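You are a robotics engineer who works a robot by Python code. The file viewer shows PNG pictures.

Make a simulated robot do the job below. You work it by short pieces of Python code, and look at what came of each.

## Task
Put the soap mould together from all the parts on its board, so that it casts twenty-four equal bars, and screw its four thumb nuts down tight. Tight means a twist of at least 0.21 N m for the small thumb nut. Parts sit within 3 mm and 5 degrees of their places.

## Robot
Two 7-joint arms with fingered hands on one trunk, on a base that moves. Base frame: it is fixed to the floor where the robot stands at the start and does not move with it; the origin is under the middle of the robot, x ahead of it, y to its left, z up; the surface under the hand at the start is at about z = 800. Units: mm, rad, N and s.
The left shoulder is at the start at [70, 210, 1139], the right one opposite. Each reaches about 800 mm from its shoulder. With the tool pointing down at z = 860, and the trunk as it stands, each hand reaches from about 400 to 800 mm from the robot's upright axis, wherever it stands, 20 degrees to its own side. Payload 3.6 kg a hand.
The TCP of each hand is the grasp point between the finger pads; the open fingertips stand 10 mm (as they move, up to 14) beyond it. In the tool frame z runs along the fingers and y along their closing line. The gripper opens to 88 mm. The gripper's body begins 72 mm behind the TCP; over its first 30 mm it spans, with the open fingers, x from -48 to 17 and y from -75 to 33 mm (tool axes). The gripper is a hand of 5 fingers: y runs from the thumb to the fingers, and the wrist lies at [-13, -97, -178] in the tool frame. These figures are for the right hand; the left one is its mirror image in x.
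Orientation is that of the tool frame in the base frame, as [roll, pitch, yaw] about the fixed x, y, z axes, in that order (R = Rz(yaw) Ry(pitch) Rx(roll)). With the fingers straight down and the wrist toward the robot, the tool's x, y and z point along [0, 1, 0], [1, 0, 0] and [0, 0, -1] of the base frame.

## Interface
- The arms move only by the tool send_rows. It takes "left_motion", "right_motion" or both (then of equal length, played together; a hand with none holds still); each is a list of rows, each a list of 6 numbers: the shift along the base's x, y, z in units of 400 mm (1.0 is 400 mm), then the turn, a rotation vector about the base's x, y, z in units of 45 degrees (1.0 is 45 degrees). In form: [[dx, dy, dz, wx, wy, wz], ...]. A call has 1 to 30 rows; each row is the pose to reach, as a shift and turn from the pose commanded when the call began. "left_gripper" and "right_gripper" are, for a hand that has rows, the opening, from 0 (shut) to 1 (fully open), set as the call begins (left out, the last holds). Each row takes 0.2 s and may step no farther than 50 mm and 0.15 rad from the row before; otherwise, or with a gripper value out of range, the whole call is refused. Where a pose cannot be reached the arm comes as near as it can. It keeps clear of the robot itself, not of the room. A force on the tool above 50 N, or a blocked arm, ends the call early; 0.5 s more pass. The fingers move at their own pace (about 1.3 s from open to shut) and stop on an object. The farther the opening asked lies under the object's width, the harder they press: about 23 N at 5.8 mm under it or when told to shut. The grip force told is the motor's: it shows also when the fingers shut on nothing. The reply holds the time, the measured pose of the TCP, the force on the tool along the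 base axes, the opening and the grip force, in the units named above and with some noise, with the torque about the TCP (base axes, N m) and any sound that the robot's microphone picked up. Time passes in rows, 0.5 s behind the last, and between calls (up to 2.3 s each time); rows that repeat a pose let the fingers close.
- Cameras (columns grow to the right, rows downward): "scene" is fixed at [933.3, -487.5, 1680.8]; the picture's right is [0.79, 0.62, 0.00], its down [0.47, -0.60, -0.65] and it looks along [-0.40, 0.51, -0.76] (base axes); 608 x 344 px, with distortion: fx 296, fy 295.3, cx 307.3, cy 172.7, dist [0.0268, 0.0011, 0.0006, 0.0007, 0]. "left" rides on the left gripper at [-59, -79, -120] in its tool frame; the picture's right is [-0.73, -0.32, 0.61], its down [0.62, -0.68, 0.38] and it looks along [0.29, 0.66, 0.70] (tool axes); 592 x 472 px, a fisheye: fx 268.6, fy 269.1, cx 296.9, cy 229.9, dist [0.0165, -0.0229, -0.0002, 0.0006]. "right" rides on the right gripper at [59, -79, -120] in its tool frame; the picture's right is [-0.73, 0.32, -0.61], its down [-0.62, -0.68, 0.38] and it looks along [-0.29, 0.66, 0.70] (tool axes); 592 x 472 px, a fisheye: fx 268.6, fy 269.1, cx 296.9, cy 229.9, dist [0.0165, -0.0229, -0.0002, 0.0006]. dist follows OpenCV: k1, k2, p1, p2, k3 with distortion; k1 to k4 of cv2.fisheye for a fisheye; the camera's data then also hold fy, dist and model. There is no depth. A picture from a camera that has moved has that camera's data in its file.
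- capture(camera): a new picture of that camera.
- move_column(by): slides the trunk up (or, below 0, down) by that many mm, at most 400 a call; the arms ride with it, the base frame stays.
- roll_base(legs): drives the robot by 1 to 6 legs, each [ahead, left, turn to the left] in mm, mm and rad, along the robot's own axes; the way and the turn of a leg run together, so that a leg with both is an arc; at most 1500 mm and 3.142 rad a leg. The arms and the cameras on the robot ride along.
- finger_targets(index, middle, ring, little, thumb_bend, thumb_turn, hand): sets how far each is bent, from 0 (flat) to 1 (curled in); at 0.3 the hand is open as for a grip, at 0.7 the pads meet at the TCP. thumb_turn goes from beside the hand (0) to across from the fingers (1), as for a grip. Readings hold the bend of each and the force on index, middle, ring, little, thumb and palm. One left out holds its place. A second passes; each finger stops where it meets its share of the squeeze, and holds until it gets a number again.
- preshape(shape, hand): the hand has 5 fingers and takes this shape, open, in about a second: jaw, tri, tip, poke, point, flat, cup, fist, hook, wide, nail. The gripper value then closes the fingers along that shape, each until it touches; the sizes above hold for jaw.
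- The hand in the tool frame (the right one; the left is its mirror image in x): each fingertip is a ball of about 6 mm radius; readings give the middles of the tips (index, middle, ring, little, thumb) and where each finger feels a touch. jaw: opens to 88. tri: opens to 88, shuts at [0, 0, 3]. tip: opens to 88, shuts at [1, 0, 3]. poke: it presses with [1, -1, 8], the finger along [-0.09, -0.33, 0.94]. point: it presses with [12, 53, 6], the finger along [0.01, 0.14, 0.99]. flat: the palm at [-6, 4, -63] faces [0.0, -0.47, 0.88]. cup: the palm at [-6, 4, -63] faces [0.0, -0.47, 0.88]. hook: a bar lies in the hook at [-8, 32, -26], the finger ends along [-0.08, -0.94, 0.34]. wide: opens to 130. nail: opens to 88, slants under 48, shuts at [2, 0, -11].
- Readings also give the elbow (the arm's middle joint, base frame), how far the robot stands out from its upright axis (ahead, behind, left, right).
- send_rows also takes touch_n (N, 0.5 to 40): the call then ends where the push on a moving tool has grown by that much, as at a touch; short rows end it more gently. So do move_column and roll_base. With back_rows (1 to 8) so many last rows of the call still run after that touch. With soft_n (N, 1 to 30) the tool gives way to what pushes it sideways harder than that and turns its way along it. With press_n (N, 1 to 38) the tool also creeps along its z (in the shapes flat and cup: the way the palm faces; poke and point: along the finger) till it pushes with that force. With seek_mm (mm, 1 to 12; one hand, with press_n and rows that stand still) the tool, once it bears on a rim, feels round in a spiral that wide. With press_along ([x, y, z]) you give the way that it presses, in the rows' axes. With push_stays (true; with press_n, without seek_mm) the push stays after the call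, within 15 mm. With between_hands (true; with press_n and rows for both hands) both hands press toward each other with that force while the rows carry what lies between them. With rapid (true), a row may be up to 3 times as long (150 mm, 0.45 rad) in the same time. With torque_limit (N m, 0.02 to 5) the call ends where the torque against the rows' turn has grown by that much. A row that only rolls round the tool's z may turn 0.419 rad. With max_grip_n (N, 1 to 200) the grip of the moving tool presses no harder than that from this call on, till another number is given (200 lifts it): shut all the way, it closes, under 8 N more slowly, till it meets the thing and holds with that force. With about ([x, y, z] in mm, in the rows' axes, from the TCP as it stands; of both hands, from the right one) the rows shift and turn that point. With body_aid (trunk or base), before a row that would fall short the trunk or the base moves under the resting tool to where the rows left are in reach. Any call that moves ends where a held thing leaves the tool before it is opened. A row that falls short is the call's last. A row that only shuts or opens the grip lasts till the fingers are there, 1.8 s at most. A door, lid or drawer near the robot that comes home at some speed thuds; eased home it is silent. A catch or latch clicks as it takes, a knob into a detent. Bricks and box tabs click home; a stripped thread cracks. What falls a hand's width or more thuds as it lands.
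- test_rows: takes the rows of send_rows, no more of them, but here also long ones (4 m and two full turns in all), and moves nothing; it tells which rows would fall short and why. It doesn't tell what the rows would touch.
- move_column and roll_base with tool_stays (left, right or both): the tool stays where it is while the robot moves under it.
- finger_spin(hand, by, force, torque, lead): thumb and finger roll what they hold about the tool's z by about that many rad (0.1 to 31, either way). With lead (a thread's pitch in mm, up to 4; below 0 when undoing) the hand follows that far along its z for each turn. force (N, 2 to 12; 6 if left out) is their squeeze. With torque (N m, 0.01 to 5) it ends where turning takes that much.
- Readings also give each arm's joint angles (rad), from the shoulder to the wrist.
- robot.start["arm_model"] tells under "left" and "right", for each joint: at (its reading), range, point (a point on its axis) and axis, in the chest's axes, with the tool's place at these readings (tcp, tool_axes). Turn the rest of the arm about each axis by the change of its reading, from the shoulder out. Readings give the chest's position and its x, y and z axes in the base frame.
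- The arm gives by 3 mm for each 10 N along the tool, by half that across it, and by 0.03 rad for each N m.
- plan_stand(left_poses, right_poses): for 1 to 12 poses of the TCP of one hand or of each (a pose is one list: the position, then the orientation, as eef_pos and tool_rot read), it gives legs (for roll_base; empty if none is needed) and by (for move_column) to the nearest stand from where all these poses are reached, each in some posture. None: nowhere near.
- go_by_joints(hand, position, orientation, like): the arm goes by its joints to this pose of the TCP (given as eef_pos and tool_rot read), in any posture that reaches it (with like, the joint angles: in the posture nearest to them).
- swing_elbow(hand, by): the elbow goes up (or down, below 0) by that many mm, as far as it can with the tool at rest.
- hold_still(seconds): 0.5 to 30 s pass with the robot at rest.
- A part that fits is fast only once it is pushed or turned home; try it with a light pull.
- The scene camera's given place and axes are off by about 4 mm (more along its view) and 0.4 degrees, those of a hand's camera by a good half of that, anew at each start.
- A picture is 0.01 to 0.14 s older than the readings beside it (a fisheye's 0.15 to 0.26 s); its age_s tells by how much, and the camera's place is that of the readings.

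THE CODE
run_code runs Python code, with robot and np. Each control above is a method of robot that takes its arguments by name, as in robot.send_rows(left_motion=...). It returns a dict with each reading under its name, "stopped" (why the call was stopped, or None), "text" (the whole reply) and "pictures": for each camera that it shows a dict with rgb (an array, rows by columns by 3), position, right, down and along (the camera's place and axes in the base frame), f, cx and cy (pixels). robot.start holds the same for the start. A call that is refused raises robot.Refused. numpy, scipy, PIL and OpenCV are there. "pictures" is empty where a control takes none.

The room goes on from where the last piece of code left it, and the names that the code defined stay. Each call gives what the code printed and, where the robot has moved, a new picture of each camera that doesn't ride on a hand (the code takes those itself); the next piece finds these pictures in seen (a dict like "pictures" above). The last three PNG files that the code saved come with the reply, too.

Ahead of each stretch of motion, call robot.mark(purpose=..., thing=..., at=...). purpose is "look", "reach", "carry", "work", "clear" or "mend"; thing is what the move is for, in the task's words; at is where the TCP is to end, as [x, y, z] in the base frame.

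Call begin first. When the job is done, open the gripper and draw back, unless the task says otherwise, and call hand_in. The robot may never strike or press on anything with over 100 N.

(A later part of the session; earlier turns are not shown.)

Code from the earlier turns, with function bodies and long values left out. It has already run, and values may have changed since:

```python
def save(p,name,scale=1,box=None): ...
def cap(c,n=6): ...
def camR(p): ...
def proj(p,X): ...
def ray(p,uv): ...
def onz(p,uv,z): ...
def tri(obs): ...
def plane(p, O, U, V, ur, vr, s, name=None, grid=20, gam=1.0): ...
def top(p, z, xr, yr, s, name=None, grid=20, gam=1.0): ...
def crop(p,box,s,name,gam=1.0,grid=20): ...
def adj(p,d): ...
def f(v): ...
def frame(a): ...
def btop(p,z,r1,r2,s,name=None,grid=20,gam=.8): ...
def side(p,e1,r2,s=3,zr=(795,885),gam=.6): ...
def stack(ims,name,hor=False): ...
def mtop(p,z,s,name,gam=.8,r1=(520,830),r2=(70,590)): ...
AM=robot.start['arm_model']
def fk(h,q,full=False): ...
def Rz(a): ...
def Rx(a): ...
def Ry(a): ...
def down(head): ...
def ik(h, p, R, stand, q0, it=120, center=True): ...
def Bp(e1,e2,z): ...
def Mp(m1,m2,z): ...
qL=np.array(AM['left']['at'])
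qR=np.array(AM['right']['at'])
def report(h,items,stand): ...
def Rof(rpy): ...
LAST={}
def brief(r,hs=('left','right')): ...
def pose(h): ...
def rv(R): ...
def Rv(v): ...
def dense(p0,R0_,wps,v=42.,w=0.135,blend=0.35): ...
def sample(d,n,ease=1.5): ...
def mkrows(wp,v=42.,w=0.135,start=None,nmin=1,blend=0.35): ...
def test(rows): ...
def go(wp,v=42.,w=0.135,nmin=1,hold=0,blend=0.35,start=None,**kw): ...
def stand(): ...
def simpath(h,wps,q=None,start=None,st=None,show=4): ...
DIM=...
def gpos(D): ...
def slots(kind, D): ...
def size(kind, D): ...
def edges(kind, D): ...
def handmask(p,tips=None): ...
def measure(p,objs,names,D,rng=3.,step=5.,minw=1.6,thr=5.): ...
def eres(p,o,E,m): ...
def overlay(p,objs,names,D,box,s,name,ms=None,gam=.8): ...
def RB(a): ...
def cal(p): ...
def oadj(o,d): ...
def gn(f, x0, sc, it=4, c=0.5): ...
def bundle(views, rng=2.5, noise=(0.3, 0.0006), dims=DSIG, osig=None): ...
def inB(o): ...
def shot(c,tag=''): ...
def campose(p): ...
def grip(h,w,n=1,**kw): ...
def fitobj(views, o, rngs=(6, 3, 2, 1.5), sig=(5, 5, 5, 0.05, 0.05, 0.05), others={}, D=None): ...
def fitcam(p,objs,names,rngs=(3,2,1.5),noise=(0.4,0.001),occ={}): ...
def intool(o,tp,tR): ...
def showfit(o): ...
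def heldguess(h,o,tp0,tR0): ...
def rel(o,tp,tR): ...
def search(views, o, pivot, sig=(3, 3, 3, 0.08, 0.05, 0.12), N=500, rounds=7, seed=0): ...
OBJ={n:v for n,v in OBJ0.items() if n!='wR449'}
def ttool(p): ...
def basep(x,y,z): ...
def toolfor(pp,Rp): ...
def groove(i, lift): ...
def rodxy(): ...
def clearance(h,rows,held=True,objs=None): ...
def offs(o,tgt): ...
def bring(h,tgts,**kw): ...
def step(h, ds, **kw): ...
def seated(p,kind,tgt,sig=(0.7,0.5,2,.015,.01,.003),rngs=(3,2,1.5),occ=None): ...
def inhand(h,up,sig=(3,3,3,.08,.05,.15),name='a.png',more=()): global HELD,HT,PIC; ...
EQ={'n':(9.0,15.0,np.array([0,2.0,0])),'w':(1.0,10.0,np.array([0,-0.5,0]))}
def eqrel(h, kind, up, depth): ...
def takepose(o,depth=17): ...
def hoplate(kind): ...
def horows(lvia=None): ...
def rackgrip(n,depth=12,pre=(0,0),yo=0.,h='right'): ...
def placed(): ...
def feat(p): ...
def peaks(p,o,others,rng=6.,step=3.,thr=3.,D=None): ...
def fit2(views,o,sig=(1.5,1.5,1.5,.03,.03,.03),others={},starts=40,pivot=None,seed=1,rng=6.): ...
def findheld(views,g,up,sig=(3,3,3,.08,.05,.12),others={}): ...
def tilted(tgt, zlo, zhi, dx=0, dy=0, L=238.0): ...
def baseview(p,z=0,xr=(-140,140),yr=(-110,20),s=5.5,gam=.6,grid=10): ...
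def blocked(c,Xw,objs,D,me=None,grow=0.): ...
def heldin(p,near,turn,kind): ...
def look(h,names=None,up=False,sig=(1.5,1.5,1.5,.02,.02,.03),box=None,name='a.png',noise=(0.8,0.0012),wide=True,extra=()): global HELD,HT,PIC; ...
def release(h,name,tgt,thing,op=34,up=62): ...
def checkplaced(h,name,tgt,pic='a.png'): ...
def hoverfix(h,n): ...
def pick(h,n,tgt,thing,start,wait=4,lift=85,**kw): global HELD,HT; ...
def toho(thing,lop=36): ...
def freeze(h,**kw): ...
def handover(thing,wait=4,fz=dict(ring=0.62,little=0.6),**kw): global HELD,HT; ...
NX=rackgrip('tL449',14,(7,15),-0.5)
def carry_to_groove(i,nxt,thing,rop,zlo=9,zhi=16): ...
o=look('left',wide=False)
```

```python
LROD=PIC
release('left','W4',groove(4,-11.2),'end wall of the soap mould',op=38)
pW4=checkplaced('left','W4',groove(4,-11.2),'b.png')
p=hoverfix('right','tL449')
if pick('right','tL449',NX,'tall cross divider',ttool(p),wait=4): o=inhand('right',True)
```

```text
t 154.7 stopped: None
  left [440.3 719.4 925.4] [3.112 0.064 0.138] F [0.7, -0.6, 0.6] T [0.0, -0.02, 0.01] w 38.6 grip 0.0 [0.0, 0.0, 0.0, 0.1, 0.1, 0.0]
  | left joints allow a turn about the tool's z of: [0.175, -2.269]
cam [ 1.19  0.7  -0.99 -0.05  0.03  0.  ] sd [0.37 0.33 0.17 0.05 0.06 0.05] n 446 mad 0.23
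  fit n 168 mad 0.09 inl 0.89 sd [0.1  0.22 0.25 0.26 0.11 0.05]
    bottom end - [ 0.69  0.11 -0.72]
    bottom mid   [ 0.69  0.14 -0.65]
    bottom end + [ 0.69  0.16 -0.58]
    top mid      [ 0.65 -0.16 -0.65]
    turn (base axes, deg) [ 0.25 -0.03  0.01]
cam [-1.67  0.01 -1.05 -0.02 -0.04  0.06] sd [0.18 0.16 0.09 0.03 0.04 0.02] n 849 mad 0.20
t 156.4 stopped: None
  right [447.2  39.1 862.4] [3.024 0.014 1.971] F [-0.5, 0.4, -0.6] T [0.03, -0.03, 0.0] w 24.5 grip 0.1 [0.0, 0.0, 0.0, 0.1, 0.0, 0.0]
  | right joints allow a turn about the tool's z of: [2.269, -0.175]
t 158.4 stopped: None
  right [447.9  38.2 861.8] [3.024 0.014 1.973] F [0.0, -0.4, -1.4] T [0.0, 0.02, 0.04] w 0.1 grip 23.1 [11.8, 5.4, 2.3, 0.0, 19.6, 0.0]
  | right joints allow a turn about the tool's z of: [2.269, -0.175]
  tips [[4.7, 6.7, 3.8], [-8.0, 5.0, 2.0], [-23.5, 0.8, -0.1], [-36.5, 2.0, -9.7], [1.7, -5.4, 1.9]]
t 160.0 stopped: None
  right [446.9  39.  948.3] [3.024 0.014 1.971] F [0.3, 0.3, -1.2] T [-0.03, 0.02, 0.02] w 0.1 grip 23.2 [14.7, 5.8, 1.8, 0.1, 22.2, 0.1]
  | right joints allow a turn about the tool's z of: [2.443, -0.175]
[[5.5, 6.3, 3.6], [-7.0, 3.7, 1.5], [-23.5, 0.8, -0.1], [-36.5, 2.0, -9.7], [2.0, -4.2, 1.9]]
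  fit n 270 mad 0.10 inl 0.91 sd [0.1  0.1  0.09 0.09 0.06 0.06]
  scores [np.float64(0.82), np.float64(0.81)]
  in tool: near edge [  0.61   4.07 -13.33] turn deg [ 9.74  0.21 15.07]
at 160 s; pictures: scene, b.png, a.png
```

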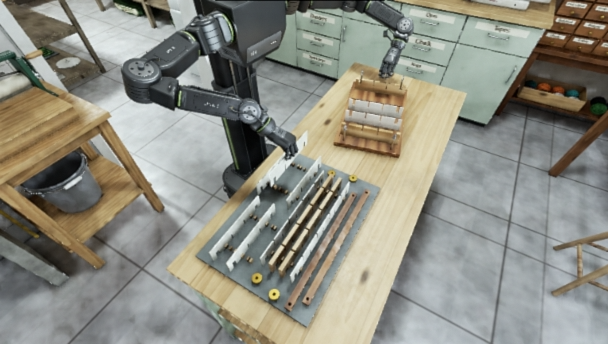

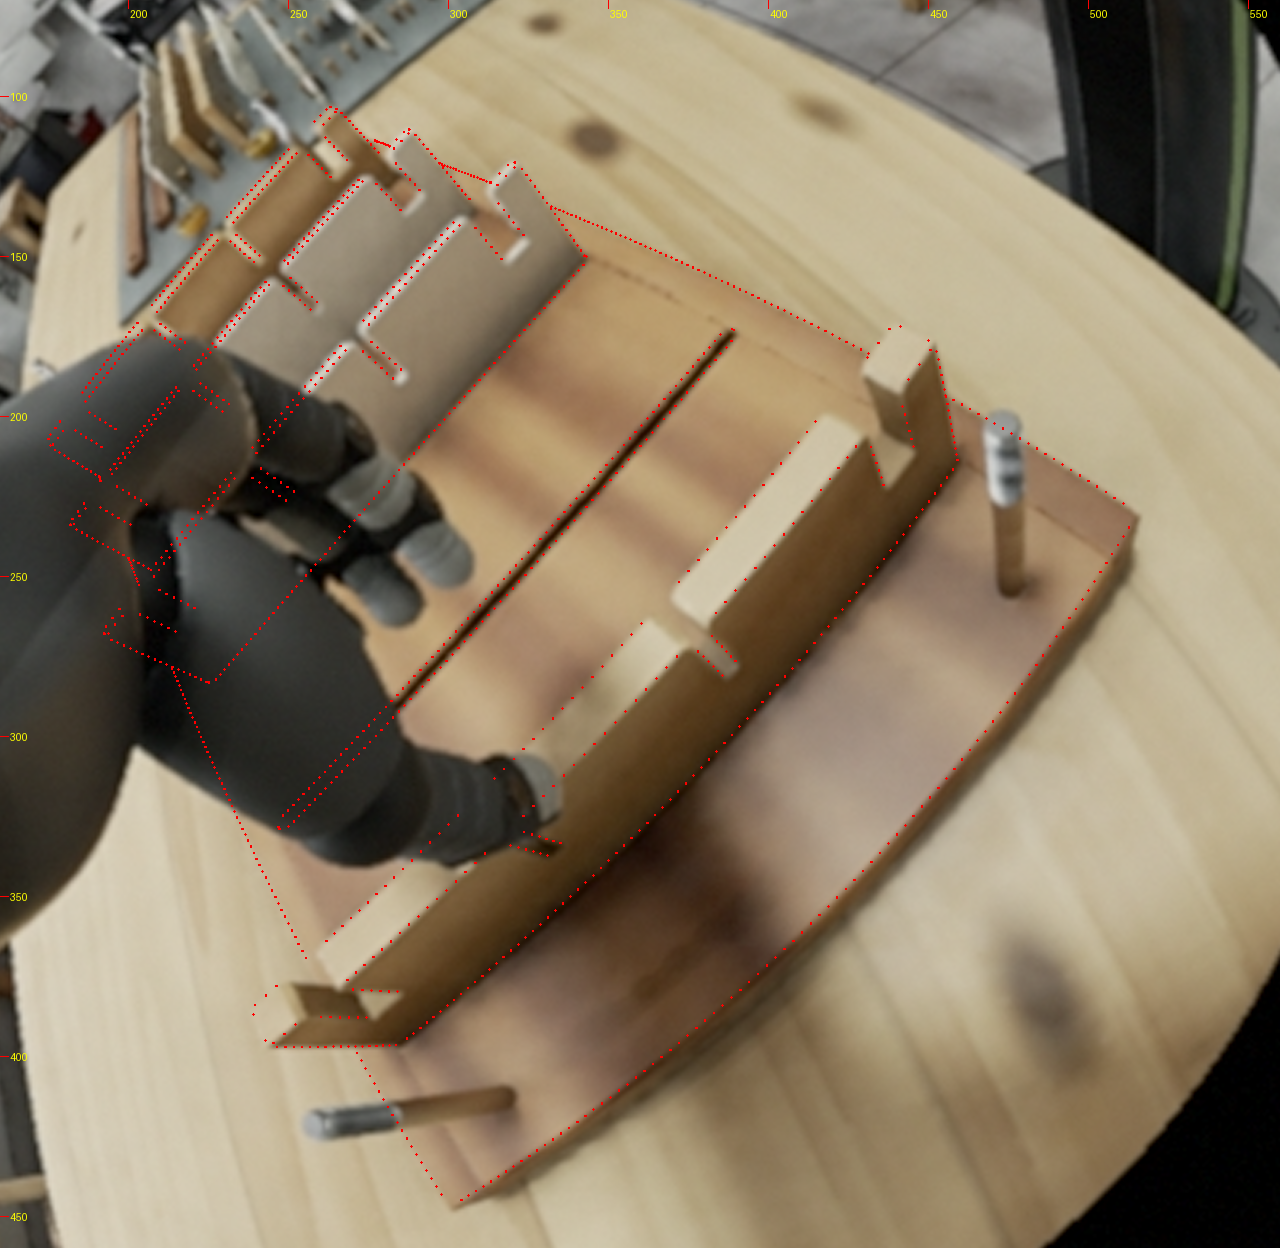

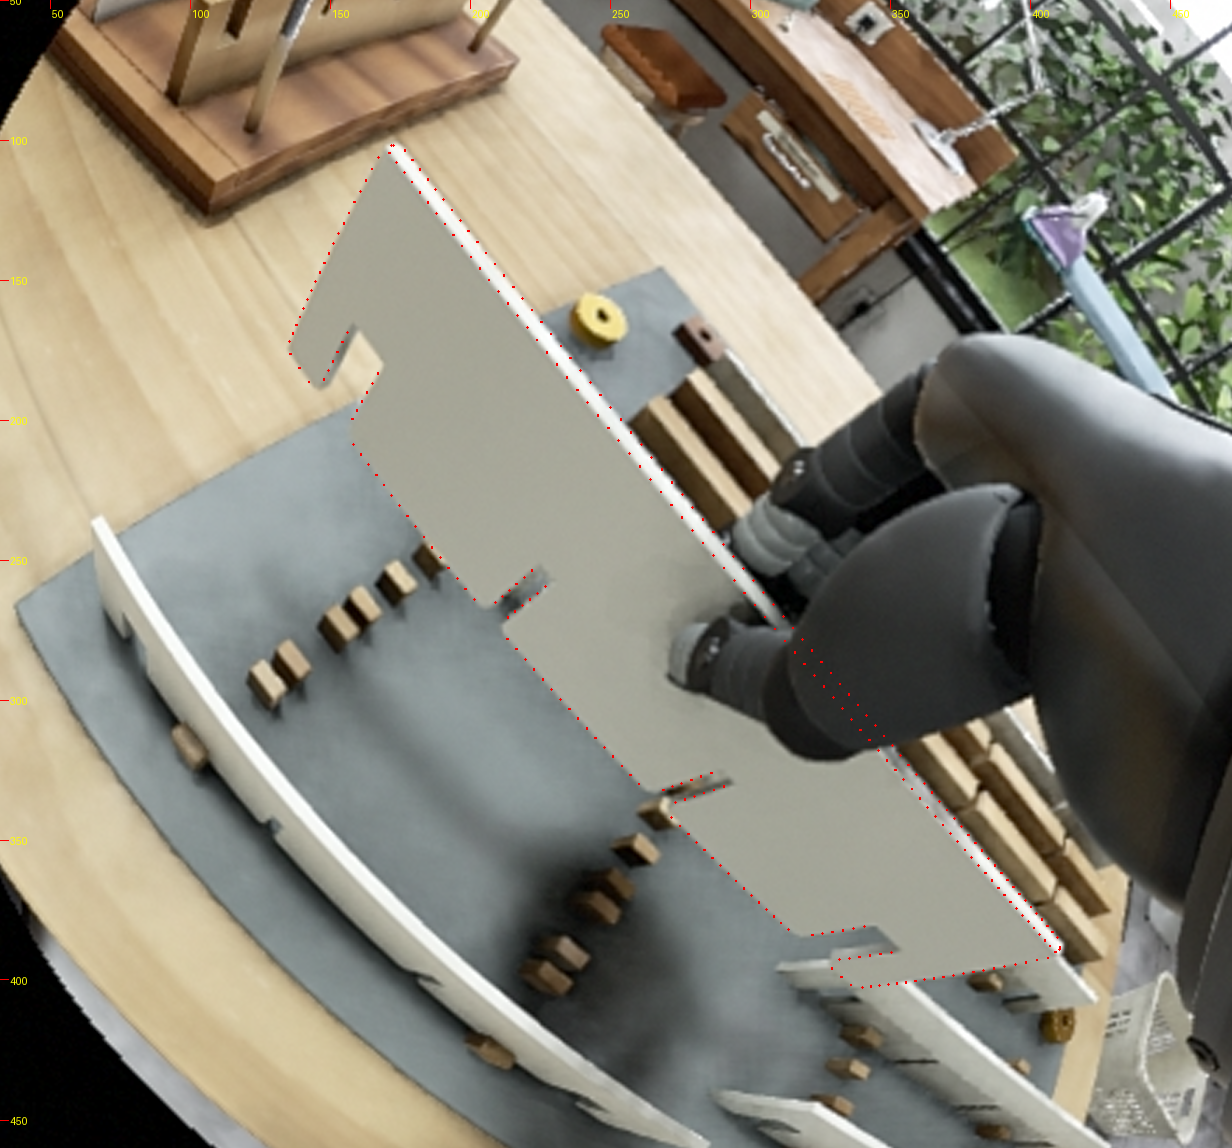

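```python
import inspect
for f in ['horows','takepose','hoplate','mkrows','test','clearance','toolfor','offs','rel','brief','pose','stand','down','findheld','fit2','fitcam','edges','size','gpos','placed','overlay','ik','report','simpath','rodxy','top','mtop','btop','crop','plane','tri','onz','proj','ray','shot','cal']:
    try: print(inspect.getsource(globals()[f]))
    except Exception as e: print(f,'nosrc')
print(DIM)
toho('tall cross divider')
```

```text
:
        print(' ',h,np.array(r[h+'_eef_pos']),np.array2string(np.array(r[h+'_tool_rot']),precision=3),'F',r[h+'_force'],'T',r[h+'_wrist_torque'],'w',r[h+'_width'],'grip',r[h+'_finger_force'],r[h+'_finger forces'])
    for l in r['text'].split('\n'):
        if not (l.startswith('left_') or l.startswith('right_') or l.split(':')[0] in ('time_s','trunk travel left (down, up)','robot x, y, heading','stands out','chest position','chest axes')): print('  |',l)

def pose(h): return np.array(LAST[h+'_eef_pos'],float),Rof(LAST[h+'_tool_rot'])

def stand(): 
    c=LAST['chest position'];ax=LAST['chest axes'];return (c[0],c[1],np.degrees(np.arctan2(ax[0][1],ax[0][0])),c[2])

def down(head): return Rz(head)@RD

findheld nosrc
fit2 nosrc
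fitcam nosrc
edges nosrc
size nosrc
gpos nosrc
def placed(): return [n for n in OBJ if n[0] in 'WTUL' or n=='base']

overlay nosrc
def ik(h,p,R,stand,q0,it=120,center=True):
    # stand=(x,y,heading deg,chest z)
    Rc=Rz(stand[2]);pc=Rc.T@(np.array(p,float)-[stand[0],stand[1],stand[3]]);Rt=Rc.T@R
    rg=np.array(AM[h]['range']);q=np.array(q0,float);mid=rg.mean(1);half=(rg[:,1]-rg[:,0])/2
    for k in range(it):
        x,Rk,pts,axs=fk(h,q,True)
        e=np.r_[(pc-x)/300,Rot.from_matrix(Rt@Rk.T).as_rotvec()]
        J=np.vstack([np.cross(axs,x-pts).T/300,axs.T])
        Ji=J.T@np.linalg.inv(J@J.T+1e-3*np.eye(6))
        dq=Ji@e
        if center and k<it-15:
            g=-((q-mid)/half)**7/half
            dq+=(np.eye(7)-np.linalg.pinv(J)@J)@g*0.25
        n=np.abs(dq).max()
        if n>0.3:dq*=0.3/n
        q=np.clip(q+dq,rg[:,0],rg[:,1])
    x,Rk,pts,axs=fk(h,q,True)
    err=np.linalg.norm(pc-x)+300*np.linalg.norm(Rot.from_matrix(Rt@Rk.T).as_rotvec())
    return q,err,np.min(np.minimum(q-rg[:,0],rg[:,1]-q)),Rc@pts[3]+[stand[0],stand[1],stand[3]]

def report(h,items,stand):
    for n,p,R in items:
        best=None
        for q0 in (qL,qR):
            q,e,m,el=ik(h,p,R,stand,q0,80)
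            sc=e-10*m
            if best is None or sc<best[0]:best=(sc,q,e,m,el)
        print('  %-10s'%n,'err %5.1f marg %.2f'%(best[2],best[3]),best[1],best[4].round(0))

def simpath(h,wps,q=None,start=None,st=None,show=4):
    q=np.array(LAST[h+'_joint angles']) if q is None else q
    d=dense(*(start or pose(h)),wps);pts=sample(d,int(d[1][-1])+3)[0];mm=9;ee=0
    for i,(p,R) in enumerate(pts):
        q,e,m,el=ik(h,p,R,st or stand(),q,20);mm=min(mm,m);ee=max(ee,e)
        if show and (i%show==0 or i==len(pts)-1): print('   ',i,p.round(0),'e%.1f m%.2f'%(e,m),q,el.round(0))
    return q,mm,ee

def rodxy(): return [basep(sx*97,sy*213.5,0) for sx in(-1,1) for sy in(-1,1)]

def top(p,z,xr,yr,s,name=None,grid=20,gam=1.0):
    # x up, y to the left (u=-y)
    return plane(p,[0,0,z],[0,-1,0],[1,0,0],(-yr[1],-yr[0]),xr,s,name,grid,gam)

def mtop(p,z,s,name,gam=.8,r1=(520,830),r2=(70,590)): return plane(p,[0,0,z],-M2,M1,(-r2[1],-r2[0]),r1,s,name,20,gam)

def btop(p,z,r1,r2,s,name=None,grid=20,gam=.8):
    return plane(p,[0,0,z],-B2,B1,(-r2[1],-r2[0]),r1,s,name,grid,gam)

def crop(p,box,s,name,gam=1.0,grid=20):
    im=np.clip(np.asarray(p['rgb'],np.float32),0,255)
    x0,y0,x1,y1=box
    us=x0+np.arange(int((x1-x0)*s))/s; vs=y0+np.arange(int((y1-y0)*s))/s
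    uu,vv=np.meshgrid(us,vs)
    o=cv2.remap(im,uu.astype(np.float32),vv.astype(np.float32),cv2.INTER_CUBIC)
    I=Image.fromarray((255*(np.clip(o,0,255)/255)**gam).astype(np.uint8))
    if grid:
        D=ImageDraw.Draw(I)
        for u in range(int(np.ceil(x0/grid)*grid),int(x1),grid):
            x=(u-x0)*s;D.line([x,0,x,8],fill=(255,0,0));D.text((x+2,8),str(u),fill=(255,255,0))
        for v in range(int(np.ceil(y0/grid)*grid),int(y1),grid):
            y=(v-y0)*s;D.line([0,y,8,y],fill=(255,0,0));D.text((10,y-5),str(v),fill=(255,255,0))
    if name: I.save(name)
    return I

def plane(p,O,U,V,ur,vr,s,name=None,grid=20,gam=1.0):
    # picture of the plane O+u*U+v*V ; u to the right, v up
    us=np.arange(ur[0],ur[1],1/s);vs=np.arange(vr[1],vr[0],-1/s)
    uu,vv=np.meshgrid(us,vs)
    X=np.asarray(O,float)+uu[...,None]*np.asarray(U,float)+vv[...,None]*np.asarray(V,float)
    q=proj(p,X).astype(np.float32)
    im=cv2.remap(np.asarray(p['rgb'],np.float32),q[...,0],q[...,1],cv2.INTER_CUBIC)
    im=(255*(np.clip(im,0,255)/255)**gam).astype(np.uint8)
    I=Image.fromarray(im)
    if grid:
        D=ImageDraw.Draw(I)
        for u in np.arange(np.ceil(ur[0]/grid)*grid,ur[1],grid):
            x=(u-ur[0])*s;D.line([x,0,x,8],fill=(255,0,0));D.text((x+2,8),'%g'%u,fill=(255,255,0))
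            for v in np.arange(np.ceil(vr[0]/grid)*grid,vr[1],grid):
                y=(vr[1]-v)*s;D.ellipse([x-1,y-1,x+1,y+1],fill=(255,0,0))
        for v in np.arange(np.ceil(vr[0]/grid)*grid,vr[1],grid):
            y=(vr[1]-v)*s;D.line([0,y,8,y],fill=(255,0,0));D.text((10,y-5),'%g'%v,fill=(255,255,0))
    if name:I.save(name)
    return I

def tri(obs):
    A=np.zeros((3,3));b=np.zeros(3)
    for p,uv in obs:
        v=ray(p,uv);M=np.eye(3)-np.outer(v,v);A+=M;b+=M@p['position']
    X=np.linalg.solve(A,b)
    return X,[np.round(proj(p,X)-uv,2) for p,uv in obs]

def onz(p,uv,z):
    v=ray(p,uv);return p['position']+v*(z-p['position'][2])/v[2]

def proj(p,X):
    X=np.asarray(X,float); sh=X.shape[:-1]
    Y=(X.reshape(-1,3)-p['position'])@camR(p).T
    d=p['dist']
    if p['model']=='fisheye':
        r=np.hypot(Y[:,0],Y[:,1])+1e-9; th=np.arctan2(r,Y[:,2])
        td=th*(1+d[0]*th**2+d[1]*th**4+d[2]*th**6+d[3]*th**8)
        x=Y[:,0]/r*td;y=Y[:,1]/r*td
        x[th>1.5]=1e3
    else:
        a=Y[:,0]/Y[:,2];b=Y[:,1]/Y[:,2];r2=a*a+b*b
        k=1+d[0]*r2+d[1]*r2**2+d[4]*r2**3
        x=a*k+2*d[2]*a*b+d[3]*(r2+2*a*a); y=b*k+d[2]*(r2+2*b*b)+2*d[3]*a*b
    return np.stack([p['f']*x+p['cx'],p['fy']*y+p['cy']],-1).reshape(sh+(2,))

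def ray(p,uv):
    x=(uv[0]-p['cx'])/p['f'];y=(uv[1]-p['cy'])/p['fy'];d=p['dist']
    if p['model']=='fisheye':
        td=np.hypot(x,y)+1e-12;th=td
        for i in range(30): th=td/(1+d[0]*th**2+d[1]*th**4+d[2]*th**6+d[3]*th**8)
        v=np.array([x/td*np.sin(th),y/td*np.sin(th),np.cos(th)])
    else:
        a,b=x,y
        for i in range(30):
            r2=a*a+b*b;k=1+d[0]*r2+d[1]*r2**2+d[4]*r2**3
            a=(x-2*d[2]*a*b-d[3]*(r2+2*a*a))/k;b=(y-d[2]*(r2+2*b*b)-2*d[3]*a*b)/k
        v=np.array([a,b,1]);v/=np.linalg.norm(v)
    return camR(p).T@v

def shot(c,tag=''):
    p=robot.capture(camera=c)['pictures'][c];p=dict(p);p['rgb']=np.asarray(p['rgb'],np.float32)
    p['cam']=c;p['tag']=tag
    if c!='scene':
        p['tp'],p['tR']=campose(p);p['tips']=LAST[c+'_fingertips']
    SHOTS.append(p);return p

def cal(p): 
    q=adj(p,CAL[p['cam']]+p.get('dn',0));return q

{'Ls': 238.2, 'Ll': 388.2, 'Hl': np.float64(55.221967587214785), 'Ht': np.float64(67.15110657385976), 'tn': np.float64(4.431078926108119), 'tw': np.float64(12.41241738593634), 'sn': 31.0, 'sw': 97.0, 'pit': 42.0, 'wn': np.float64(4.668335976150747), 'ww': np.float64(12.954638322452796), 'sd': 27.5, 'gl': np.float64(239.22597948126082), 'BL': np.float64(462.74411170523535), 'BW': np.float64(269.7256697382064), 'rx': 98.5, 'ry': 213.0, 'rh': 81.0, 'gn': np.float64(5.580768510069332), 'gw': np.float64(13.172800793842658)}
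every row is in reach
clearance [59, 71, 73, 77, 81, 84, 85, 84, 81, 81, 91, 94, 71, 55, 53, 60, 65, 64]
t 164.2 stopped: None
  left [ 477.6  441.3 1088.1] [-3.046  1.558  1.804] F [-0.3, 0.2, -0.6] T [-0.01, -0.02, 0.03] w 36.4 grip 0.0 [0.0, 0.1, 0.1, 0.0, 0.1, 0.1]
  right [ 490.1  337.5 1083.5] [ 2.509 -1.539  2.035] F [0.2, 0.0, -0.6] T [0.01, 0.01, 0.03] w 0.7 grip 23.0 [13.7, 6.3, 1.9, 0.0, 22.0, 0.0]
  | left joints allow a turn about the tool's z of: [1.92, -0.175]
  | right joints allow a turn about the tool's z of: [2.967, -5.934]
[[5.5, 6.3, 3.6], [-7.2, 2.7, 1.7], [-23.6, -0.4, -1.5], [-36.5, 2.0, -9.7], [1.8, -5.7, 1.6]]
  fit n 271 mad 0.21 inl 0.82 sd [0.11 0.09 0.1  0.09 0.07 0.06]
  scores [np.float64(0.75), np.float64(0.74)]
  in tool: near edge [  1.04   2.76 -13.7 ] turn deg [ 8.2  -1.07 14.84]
at 164 s; pictures: scene, a.png
```

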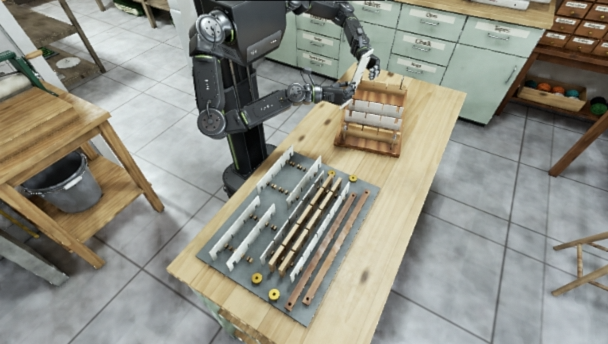

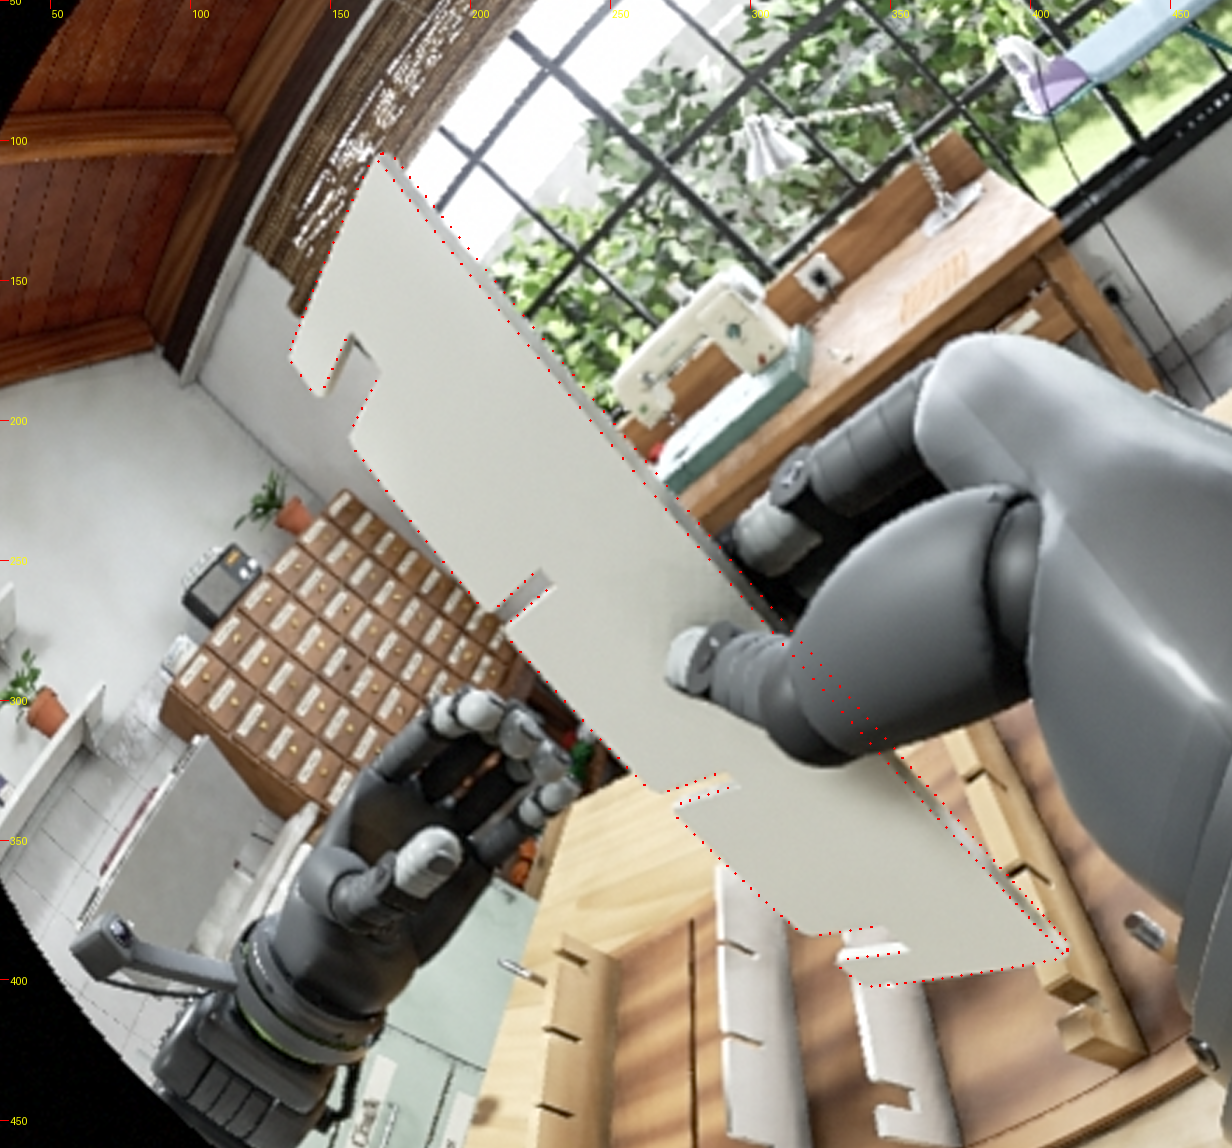

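```python
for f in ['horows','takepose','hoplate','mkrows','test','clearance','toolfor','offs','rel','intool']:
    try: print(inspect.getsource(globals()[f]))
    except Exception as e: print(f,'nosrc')
if handover('tall cross divider',max_grip_n=13):
    o=inhand('left',False,sig=(2,2,2,.08,.05,.1))
```

```text
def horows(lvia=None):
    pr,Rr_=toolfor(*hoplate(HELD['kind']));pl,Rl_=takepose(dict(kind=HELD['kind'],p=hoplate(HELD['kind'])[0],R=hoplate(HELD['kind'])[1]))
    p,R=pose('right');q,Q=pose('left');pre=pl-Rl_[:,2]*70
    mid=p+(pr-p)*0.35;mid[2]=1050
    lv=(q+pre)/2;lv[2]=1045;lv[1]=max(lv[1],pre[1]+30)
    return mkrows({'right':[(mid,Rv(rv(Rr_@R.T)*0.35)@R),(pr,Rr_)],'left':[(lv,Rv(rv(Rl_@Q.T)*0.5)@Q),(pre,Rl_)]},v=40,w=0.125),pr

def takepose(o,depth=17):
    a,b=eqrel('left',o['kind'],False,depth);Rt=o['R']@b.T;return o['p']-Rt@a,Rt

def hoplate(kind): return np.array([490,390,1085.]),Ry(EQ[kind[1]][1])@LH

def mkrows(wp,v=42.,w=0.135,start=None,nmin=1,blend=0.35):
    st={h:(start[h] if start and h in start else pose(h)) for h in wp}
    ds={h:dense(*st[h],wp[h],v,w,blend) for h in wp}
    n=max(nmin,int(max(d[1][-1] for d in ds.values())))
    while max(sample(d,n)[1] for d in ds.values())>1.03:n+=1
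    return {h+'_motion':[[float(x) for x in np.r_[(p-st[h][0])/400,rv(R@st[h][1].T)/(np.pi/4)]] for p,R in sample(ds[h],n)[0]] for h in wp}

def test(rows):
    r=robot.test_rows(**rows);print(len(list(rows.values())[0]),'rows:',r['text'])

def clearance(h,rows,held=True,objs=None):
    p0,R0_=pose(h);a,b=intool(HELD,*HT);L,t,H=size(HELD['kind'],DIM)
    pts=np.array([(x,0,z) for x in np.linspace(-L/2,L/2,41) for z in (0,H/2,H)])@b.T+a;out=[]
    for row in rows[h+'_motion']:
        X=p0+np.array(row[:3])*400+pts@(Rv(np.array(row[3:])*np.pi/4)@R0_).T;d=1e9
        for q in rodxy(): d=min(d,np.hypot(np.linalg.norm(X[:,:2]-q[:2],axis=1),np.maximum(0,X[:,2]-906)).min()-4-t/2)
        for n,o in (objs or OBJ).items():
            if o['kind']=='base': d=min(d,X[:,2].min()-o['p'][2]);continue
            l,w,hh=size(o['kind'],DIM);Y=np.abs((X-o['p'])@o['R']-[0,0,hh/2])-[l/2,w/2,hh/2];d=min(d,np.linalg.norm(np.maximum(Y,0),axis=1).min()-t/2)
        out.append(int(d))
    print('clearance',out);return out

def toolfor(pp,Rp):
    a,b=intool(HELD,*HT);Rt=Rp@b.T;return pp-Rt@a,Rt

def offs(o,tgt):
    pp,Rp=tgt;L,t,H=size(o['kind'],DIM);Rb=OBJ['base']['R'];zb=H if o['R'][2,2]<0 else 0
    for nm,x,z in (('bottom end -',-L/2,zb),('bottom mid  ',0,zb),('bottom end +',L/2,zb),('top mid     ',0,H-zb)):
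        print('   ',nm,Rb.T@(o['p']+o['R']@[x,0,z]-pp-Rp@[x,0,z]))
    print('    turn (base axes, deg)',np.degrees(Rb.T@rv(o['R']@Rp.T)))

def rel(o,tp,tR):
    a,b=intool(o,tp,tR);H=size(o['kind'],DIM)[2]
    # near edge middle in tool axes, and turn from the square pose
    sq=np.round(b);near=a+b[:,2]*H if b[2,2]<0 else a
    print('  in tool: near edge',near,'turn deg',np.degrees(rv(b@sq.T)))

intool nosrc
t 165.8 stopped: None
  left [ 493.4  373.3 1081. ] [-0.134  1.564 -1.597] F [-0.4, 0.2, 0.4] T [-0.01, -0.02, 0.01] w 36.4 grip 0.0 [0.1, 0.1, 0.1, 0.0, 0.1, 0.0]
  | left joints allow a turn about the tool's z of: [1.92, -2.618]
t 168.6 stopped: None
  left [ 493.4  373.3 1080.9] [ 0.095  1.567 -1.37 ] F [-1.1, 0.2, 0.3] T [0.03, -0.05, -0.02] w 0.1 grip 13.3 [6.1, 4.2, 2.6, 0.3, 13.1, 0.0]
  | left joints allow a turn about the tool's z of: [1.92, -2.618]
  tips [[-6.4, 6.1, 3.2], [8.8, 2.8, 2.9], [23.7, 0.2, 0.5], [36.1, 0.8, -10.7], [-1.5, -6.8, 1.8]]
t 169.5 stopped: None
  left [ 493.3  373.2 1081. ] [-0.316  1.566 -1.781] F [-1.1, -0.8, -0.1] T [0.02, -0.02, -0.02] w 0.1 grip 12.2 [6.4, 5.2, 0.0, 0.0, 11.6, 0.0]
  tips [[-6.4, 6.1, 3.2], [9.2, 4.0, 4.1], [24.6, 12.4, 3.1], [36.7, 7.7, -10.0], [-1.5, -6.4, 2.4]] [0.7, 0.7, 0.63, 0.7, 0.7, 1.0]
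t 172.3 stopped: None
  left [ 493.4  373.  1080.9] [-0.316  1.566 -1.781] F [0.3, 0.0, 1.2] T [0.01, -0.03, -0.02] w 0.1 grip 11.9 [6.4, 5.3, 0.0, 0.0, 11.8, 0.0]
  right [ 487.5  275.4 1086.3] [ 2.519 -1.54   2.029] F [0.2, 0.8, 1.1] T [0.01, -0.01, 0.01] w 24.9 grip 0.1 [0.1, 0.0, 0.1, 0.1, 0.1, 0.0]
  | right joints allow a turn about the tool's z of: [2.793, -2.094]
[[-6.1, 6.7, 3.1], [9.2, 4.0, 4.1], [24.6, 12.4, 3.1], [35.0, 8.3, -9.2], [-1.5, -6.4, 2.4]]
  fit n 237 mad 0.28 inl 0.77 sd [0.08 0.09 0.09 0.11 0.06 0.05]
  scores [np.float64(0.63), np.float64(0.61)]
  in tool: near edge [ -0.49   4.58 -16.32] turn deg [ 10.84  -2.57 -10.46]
at 172 s; pictures: scene, a.png
```

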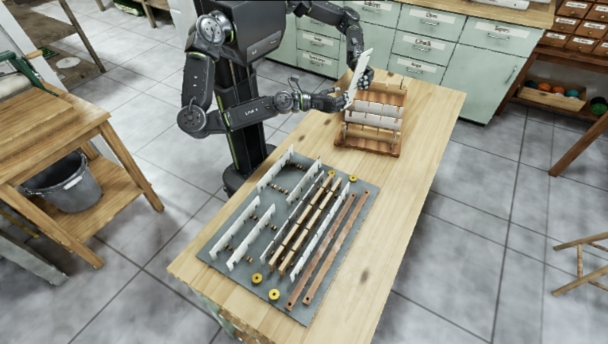

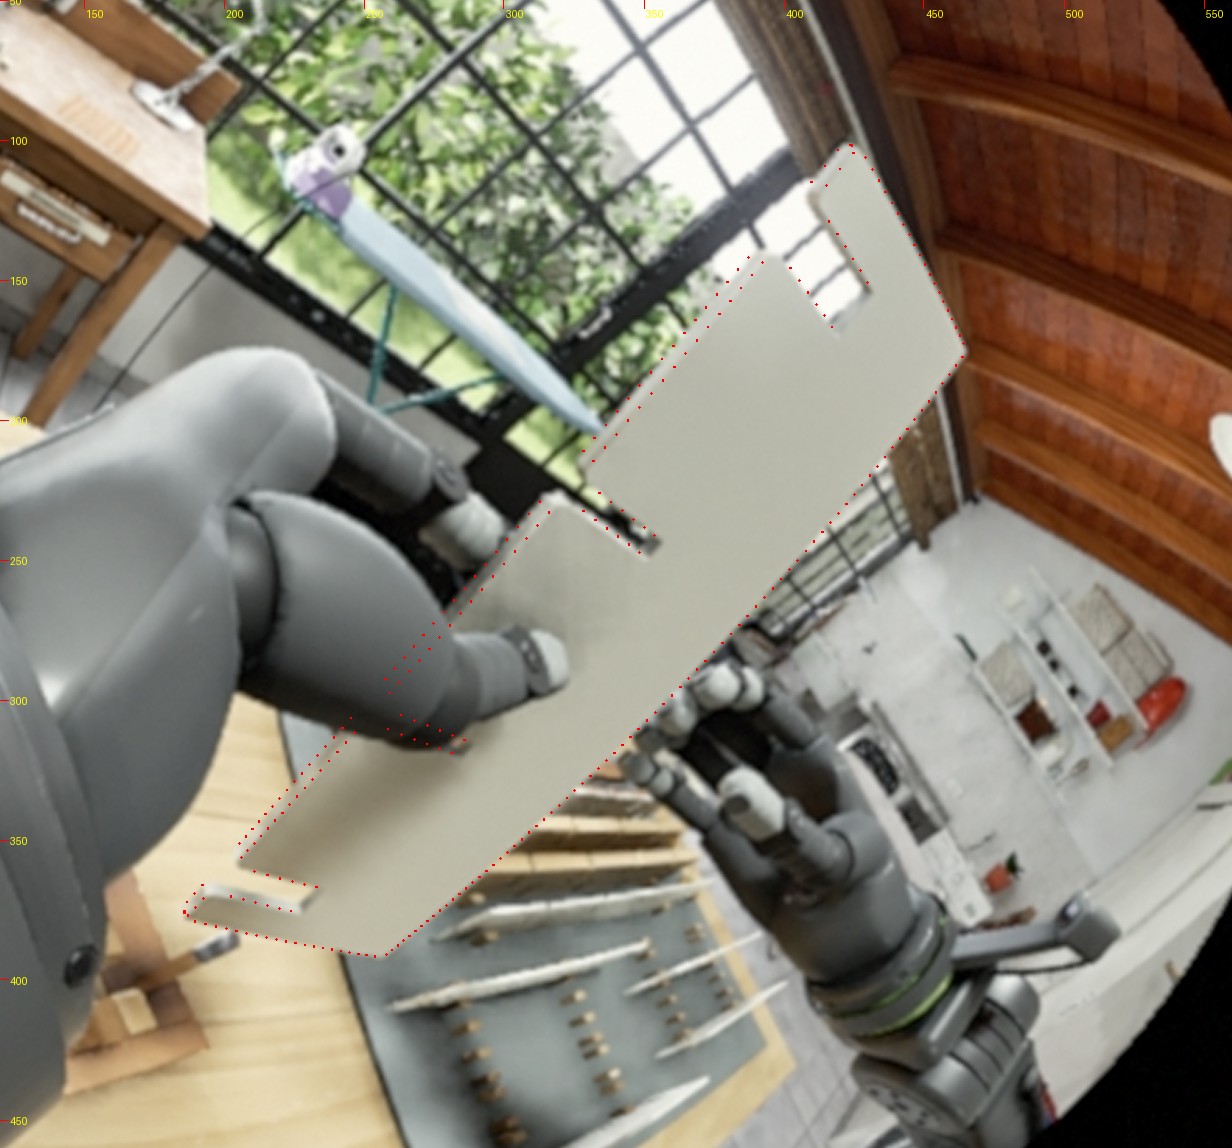

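```python
print(stand(),LAST['stands out'],LAST['trunk travel left (down, up)'])
print(qL,qR,np.array(AM['left']['range']).T,np.array(AM['right']['range']).T)
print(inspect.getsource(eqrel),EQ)
def best(h,p,R,st):
    b=None
    for q0 in ((qL,) if h=='left' else (qR,))+(np.array(LAST[h+'_joint angles']),):
        q,e,m,el=ik(h,p,R,st,q0,60)
        if b is None or e-10*m<b[0]-10*b[1]: b=(e,m,q,el)
    return b
def longpose(x,lift=0):
    Rb=OBJ['base']['R'];return basep(x,0,lift),Rb@Rz(-90)
for n in ['l556','l659','uL384','uR416']: print(n,OBJ[n]['p'],OBJ[n]['R'].round(2).tolist(),OBJ[n]['kind'])
def toolat(h,p,head,tilt=7,yaw=15):
    s=1 if h=='right' else -1
    return np.array(p),down(head)@Rv(np.radians([tilt,0,s*yaw])).T
itL=[('pk556',*rackgrip('l556',12,(7,15),h='left')),('pk659',*rackgrip('l659',12,(7,15),h='left')),('pl-97',*toolat('left',basep(-97,0,46),22.2,1,12)),('pl+97',*toolat('left',basep(97,0,46),22.2,1,12)),('hi+97',*toolat('left',basep(97,0,130),22.2,1,12))]
for st in [(3,0,0,1139),(3,40,0,1139),(0,80,0,1139),(-5,120,0,1139),(-5,120,-15,1139),(-10,160,-20,1139),(3,40,0,1198),(-5,120,-15,1198)]:
    print(st,[ '%s %.0f %.2f'%(n,*best('left',p,R,st)[:2]) for n,p,R in itL])
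```

```text
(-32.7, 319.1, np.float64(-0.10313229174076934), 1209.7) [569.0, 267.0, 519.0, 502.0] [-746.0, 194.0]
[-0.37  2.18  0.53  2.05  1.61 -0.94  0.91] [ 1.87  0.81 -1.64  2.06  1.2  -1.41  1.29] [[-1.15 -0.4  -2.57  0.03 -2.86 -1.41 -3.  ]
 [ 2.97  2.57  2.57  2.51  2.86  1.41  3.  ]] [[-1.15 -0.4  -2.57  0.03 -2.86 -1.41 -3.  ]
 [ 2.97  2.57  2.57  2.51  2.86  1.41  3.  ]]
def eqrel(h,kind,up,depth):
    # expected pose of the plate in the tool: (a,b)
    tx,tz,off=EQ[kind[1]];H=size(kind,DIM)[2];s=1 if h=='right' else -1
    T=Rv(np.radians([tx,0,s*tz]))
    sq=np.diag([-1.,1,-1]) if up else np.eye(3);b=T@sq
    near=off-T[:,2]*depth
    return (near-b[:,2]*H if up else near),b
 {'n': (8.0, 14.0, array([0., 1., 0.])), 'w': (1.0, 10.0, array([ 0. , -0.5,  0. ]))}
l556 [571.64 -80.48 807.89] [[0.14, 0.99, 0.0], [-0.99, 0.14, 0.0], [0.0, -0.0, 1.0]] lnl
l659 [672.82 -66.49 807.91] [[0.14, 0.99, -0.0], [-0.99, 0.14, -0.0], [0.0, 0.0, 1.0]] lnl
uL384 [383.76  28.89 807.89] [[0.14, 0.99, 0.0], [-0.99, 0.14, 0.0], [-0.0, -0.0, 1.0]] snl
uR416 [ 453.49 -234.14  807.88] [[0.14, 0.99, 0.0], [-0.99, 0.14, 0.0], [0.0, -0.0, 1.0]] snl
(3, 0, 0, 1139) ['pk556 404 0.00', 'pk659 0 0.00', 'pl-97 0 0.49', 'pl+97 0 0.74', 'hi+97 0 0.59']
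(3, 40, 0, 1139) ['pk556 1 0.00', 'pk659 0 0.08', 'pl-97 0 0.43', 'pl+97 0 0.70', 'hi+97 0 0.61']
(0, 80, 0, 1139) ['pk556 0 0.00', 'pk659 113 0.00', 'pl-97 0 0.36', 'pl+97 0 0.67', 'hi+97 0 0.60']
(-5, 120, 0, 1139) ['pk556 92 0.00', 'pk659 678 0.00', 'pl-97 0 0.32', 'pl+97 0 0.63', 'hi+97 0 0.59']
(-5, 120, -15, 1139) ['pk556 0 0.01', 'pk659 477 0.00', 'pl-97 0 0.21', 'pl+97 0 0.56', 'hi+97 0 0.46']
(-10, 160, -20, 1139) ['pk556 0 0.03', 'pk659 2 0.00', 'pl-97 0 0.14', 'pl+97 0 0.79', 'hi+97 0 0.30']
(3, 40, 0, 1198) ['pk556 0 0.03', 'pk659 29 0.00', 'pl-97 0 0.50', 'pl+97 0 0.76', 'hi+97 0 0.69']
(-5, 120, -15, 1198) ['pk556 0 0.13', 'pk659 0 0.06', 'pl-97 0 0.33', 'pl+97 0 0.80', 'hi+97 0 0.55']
at 172 s; pictures: none, as the robot has not moved
```

```python
import time
rs=np.random.RandomState(0)
def best(h,p,R,st,n=6,seeds=()):
    b=None;rg=np.array(AM[h]['range'])
    for q0 in list(seeds)+[qL,qR]+[rg.mean(1)+(rg[:,1]-rg[:,0])*rs.uniform(-.35,.35,7) for i in range(n)]:
        q,e,m,el=ik(h,p,R,st,q0,50)
        if b is None or e-10*m<b[0]-10*b[1]: b=(e,m,q,el)
    return b
t0=time.time()
for st in [(3,0,0,1139),(3,0,0,1200),(3,-40,0,1200),(3,60,0,1200),(-5,120,-15,1200),(-5,60,-15,1200),(-5,60,-15,1260)]:
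    out=[(n,best('left',p,R,st)) for n,p,R in itL[:4]]
    print(st,[ '%s %.0f %.2f'%(n,*b[:2]) for n,b in out]);print('    ',out[0][1][2],out[0][1][3].round(0),out[3][1][2],out[3][1][3].round(0))
print(time.time()-t0)
```

```text
(3, 0, 0, 1139) ['pk556 0 0.39', 'pk659 0 0.38', 'pl-97 0 0.64', 'pl+97 0 0.72']
     [ 1.65  0.02 -2.08  1.46 -2.3   1.02 -1.43] [ 378.  191. 1150.] [ 1.38  1.1  -1.64  0.77  1.83 -0.7  -0.24] [ 232.  470. 1107.]
(3, 0, 0, 1200) ['pk556 0 0.32', 'pk659 0 0.30', 'pl-97 0 0.72', 'pl+97 0 0.56']
     [ 1.34  0.06 -1.88  1.34  0.58 -1.09  1.58] [ 368.  201. 1123.] [ 0.95  0.93 -0.8   0.59  1.4  -0.78 -0.38] [ 245.  444. 1102.]
(3, -40, 0, 1200) ['pk556 0 0.33', 'pk659 0 0.46', 'pl-97 0 0.83', 'pl+97 16 0.11']
     [ 1.35  0.19 -1.89  1.46  0.55 -1.08  1.58] [ 368.  200. 1126.] [1.23 0.68 1.77 0.15 2.18 0.84 2.18] [ 276.  385. 1121.]
(3, 60, 0, 1200) ['pk556 0 0.27', 'pk659 9 0.01', 'pl-97 0 0.54', 'pl+97 0 0.84']
     [ 1.29 -0.13 -1.83  1.11  0.59 -1.09  1.51] [ 357.  202. 1110.] [ 1.31  1.11 -1.73  1.01  1.6  -0.52  0.12] [ 226.  532. 1154.]
(-5, 120, -15, 1200) ['pk556 0 0.27', 'pk659 0 0.27', 'pl-97 0 0.33', 'pl+97 0 0.87']
     [ 1.37  0.02 -1.92  1.17  0.68 -1.14  1.69] [ 397.  207. 1130.] [ 1.19  1.52 -1.69  1.38  1.26 -0.47  0.58] [ 232.  589. 1181.]
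(-5, 60, -15, 1200) ['pk556 0 0.26', 'pk659 0 0.49', 'pl-97 0 0.51', 'pl+97 0 0.97']
     [ 1.42  0.21 -1.96  1.42  0.63 -1.15  1.76] [ 414.  204. 1143.] [ 0.91  1.49 -1.41  1.14  1.68 -0.44  0.09] [ 235.  527. 1172.]
(-5, 60, -15, 1260) ['pk556 0 0.31', 'pk659 0 0.45', 'pl-97 0 0.47', 'pl+97 0 0.95']
     [ 1.22  0.18 -1.88  1.26  0.47 -1.11  1.72] [ 397.  198. 1147.] [ 0.5   1.34 -1.    0.98  1.7  -0.39 -0.03] [ 247.  513. 1186.]
3.2066705226898193
at 172 s; pictures: none, as the robot has not moved
```

```python
itR=[('pk556',*rackgrip('l556',12,(7,15))),('pk659',*rackgrip('l659',12,(7,15))),('pl-97',*toolat('right',basep(-97,0,46),22.2,1,12)),('pl+97',*toolat('right',basep(97,0,46),22.2,1,12)),('hi+97',*toolat('right',basep(97,0,130),22.2,1,12))]
itU=[(n,*rackgrip(n,12,(7,15))) for n in ['uR416','uR481','uL384','uL513']]+[('u%d'%y,*toolat('right',basep(0,y,46),112.2,7,15)) for y in (-126,-42,42,126)]
for st in [(-33,319,0,1200),(-33,319,15,1200),(-33,319,25,1200),(-33,319,25,1140),(-33,319,35,1140),(-33,319,45,1140),(-40,370,35,1140),(-40,370,45,1140)]:
    out=[(n,best('right',p,R,st,4)) for n,p,R in itR+itU]
    print(st,' | '.join([ '%s %.0f %.2f'%(n,*b[:2]) for n,b in out]))
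x,Rk,pts,axs=fk('right',np.array(LAST['right_joint angles']),True);print(pts,np.linalg.norm(pts[3]-pts[1]),np.linalg.norm(pts[5]-pts[3]))
print(LAST['text'])
```

```text
(-33, 319, 0, 1200) pk556 0 0.90 | pk659 13 0.00 | pl-97 0 0.27 | pl+97 188 0.06 | hi+97 154 0.02 | uR416 0 0.80 | uR481 0 0.65 | uL384 0 0.36 | uL513 0 0.77 | u-126 79 0.09 | u-42 87 0.11 | u42 197 0.11 | u126 275 0.09
(-33, 319, 15, 1200) pk556 0 0.79 | pk659 0 0.68 | pl-97 0 0.32 | pl+97 6 0.07 | hi+97 0 0.20 | uR416 0 0.79 | uR481 0 0.42 | uL384 0 0.27 | uL513 0 0.62 | u-126 12 0.00 | u-42 18 0.05 | u42 38 0.01 | u126 102 0.13
(-33, 319, 25, 1200) pk556 0 0.88 | pk659 0 0.88 | pl-97 0 0.27 | pl+97 0 0.51 | hi+97 0 0.55 | uR416 0 0.36 | uR481 0 0.68 | uL384 0 0.25 | uL513 0 0.55 | u-126 0 0.22 | u-42 0 0.34 | u42 0 0.20 | u126 25 0.10
(-33, 319, 25, 1140) pk556 0 0.61 | pk659 0 0.56 | pl-97 0 0.28 | pl+97 0 0.52 | hi+97 0 0.52 | uR416 0 0.53 | uR481 0 0.45 | uL384 0 0.13 | uL513 0 0.44 | u-126 0 0.21 | u-42 0 0.35 | u42 0 0.33 | u126 12 0.17
(-33, 319, 35, 1140) pk556 0 0.57 | pk659 0 0.76 | pl-97 0 0.23 | pl+97 0 0.47 | hi+97 0 0.39 | uR416 0 0.19 | uR481 0 0.47 | uL384 0 0.15 | uL513 0 0.41 | u-126 0 0.34 | u-42 0 0.37 | u42 0 0.33 | u126 0 0.32
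(-33, 319, 45, 1140) pk556 0 0.30 | pk659 0 0.72 | pl-97 0 0.16 | pl+97 0 0.44 | hi+97 0 0.35 | uR416 0 0.23 | uR481 0 0.22 | uL384 0 0.21 | uL513 0 0.28 | u-126 0 0.29 | u-42 0 0.37 | u42 0 0.47 | u126 0 0.43
(-40, 370, 35, 1140) pk556 0 0.45 | pk659 0 0.38 | pl-97 0 0.20 | pl+97 0 0.48 | hi+97 0 0.39 | uR416 0 0.21 | uR481 0 0.17 | uL384 0 0.24 | uL513 0 0.44 | u-126 0 0.32 | u-42 0 0.28 | u42 0 0.39 | u126 0 0.37
(-40, 370, 45, 1140) pk556 0 0.54 | pk659 0 0.43 | pl-97 0 0.14 | pl+97 0 0.45 | hi+97 0 0.35 | uR416 3 0.01 | uR481 23 0.03 | uL384 0 0.26 | uL513 0 0.27 | u-126 0 0.29 | u-42 0 0.35 | u42 0 0.42 | u126 0 0.46
[[  67.1  -142.8     0.3 ]
 [  67.03 -210.7     0.25]
 [ 101.87 -280.01  -49.38]
 [ 207.86 -427.07 -168.14]
 [ 282.01 -363.54 -167.19]
 [ 393.09 -203.22 -132.79]
 [ 432.99 -165.34 -133.02]] 308.23099957805397 292.692225613467
time_s: 172.3
left_eef_pos: [493.4, 373.0, 1080.9]
left_tool_rot: [-0.316, 1.566, -1.781]
left_force: [0.3, 0.0, 1.2]
left_wrist_torque: [0.01, -0.03, -0.02]
left_width: 0.1
left_finger_force: 11.9
left_shape: fingers
left_bend: [0.7, 0.7, 0.62, 0.69, 0.7, 1.0]
left_finger forces: [6.4, 5.3, 0.0, 0.0, 11.8, 0.0]
left_fingertips: [[-6.1, 6.7, 3.1], [9.2, 4.0, 4.1], [24.6, 12.4, 3.1], [35.0, 8.3, -9.2], [-1.5, -6.4, 2.4]]
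left_touch: [[-6.2, 2.8, 1.6], [7.5, 0.0, 2.6], -, -, [-0.2, -1.6, 3.0]]
left_joint angles: [0.812, 0.956, -1.124, 2.021, 2.641, 0.152, 0.047]
left_elbow: [188.4, 764.3, 1083.3]
right_eef_pos: [487.5, 275.4, 1086.3]
right_tool_rot: [2.519, -1.54, 2.029]
right_force: [0.2, 0.8, 1.1]
right_wrist_torque: [0.01, -0.01, 0.01]
right_width: 24.9
right_finger_force: 0.1
right_shape: jaw
right_bend: [0.59, 0.6, 0.59, 0.59, 0.59, 1.0]
right_finger forces: [0.1, 0.0, 0.1, 0.1, 0.1, 0.0]
right_fingertips: [[4.6, 17.9, 3.6], [-9.7, 17.1, 3.4], [-22.4, 18.1, 0.2], [-36.4, 20.1, -10.2], [1.6, -19.5, 1.9]]
right_joint angles: [0.609, 0.853, -0.874, 2.084, 0.152, -0.271, 2.382]
right_elbow: [177.9, -107.3, 1044.4]
right joints allow a turn about the tool's z of: [2.793, -2.094]
trunk travel left (down, up): [-746.0, 194.0]
robot x, y, heading: [-38.0, 319.9, -0.005]
stands out: [569.0, 267.0, 519.0, 502.0]
chest position: [-32.7, 319.1, 1209.7]
chest axes: [[1.0, -0.0018, -0.0025], [0.0018, 1.0, 0.0], [0.0025, 0.0, 1.0]]
at 172 s; pictures: none, as the robot has not moved
```

```python
s=shot('scene');sc=cal(s)
crop(sc,(120,60,340,260),5,'a.png',.7)
top(sc,120,(-500,500),(-300,800),1,'b.png',100,.7)
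print(onz(sc,(138,124),800),onz(sc,(92,52),800),onz(sc,(168,268),800),onz(sc,(372,38),800),onz(sc,(466,93),800))
print(robot.start['stands out'])
```

```text
[-299.92 -134.9   800.  ] [-1081.4     60.67   800.  ] [ 377.42 -451.84  800.  ] [  99.87 1246.39  800.  ] [ 771.77 1016.79  800.  ]
[575.0, 267.0, 533.0, 476.0]
at 172 s; pictures: a.png, b.png
```

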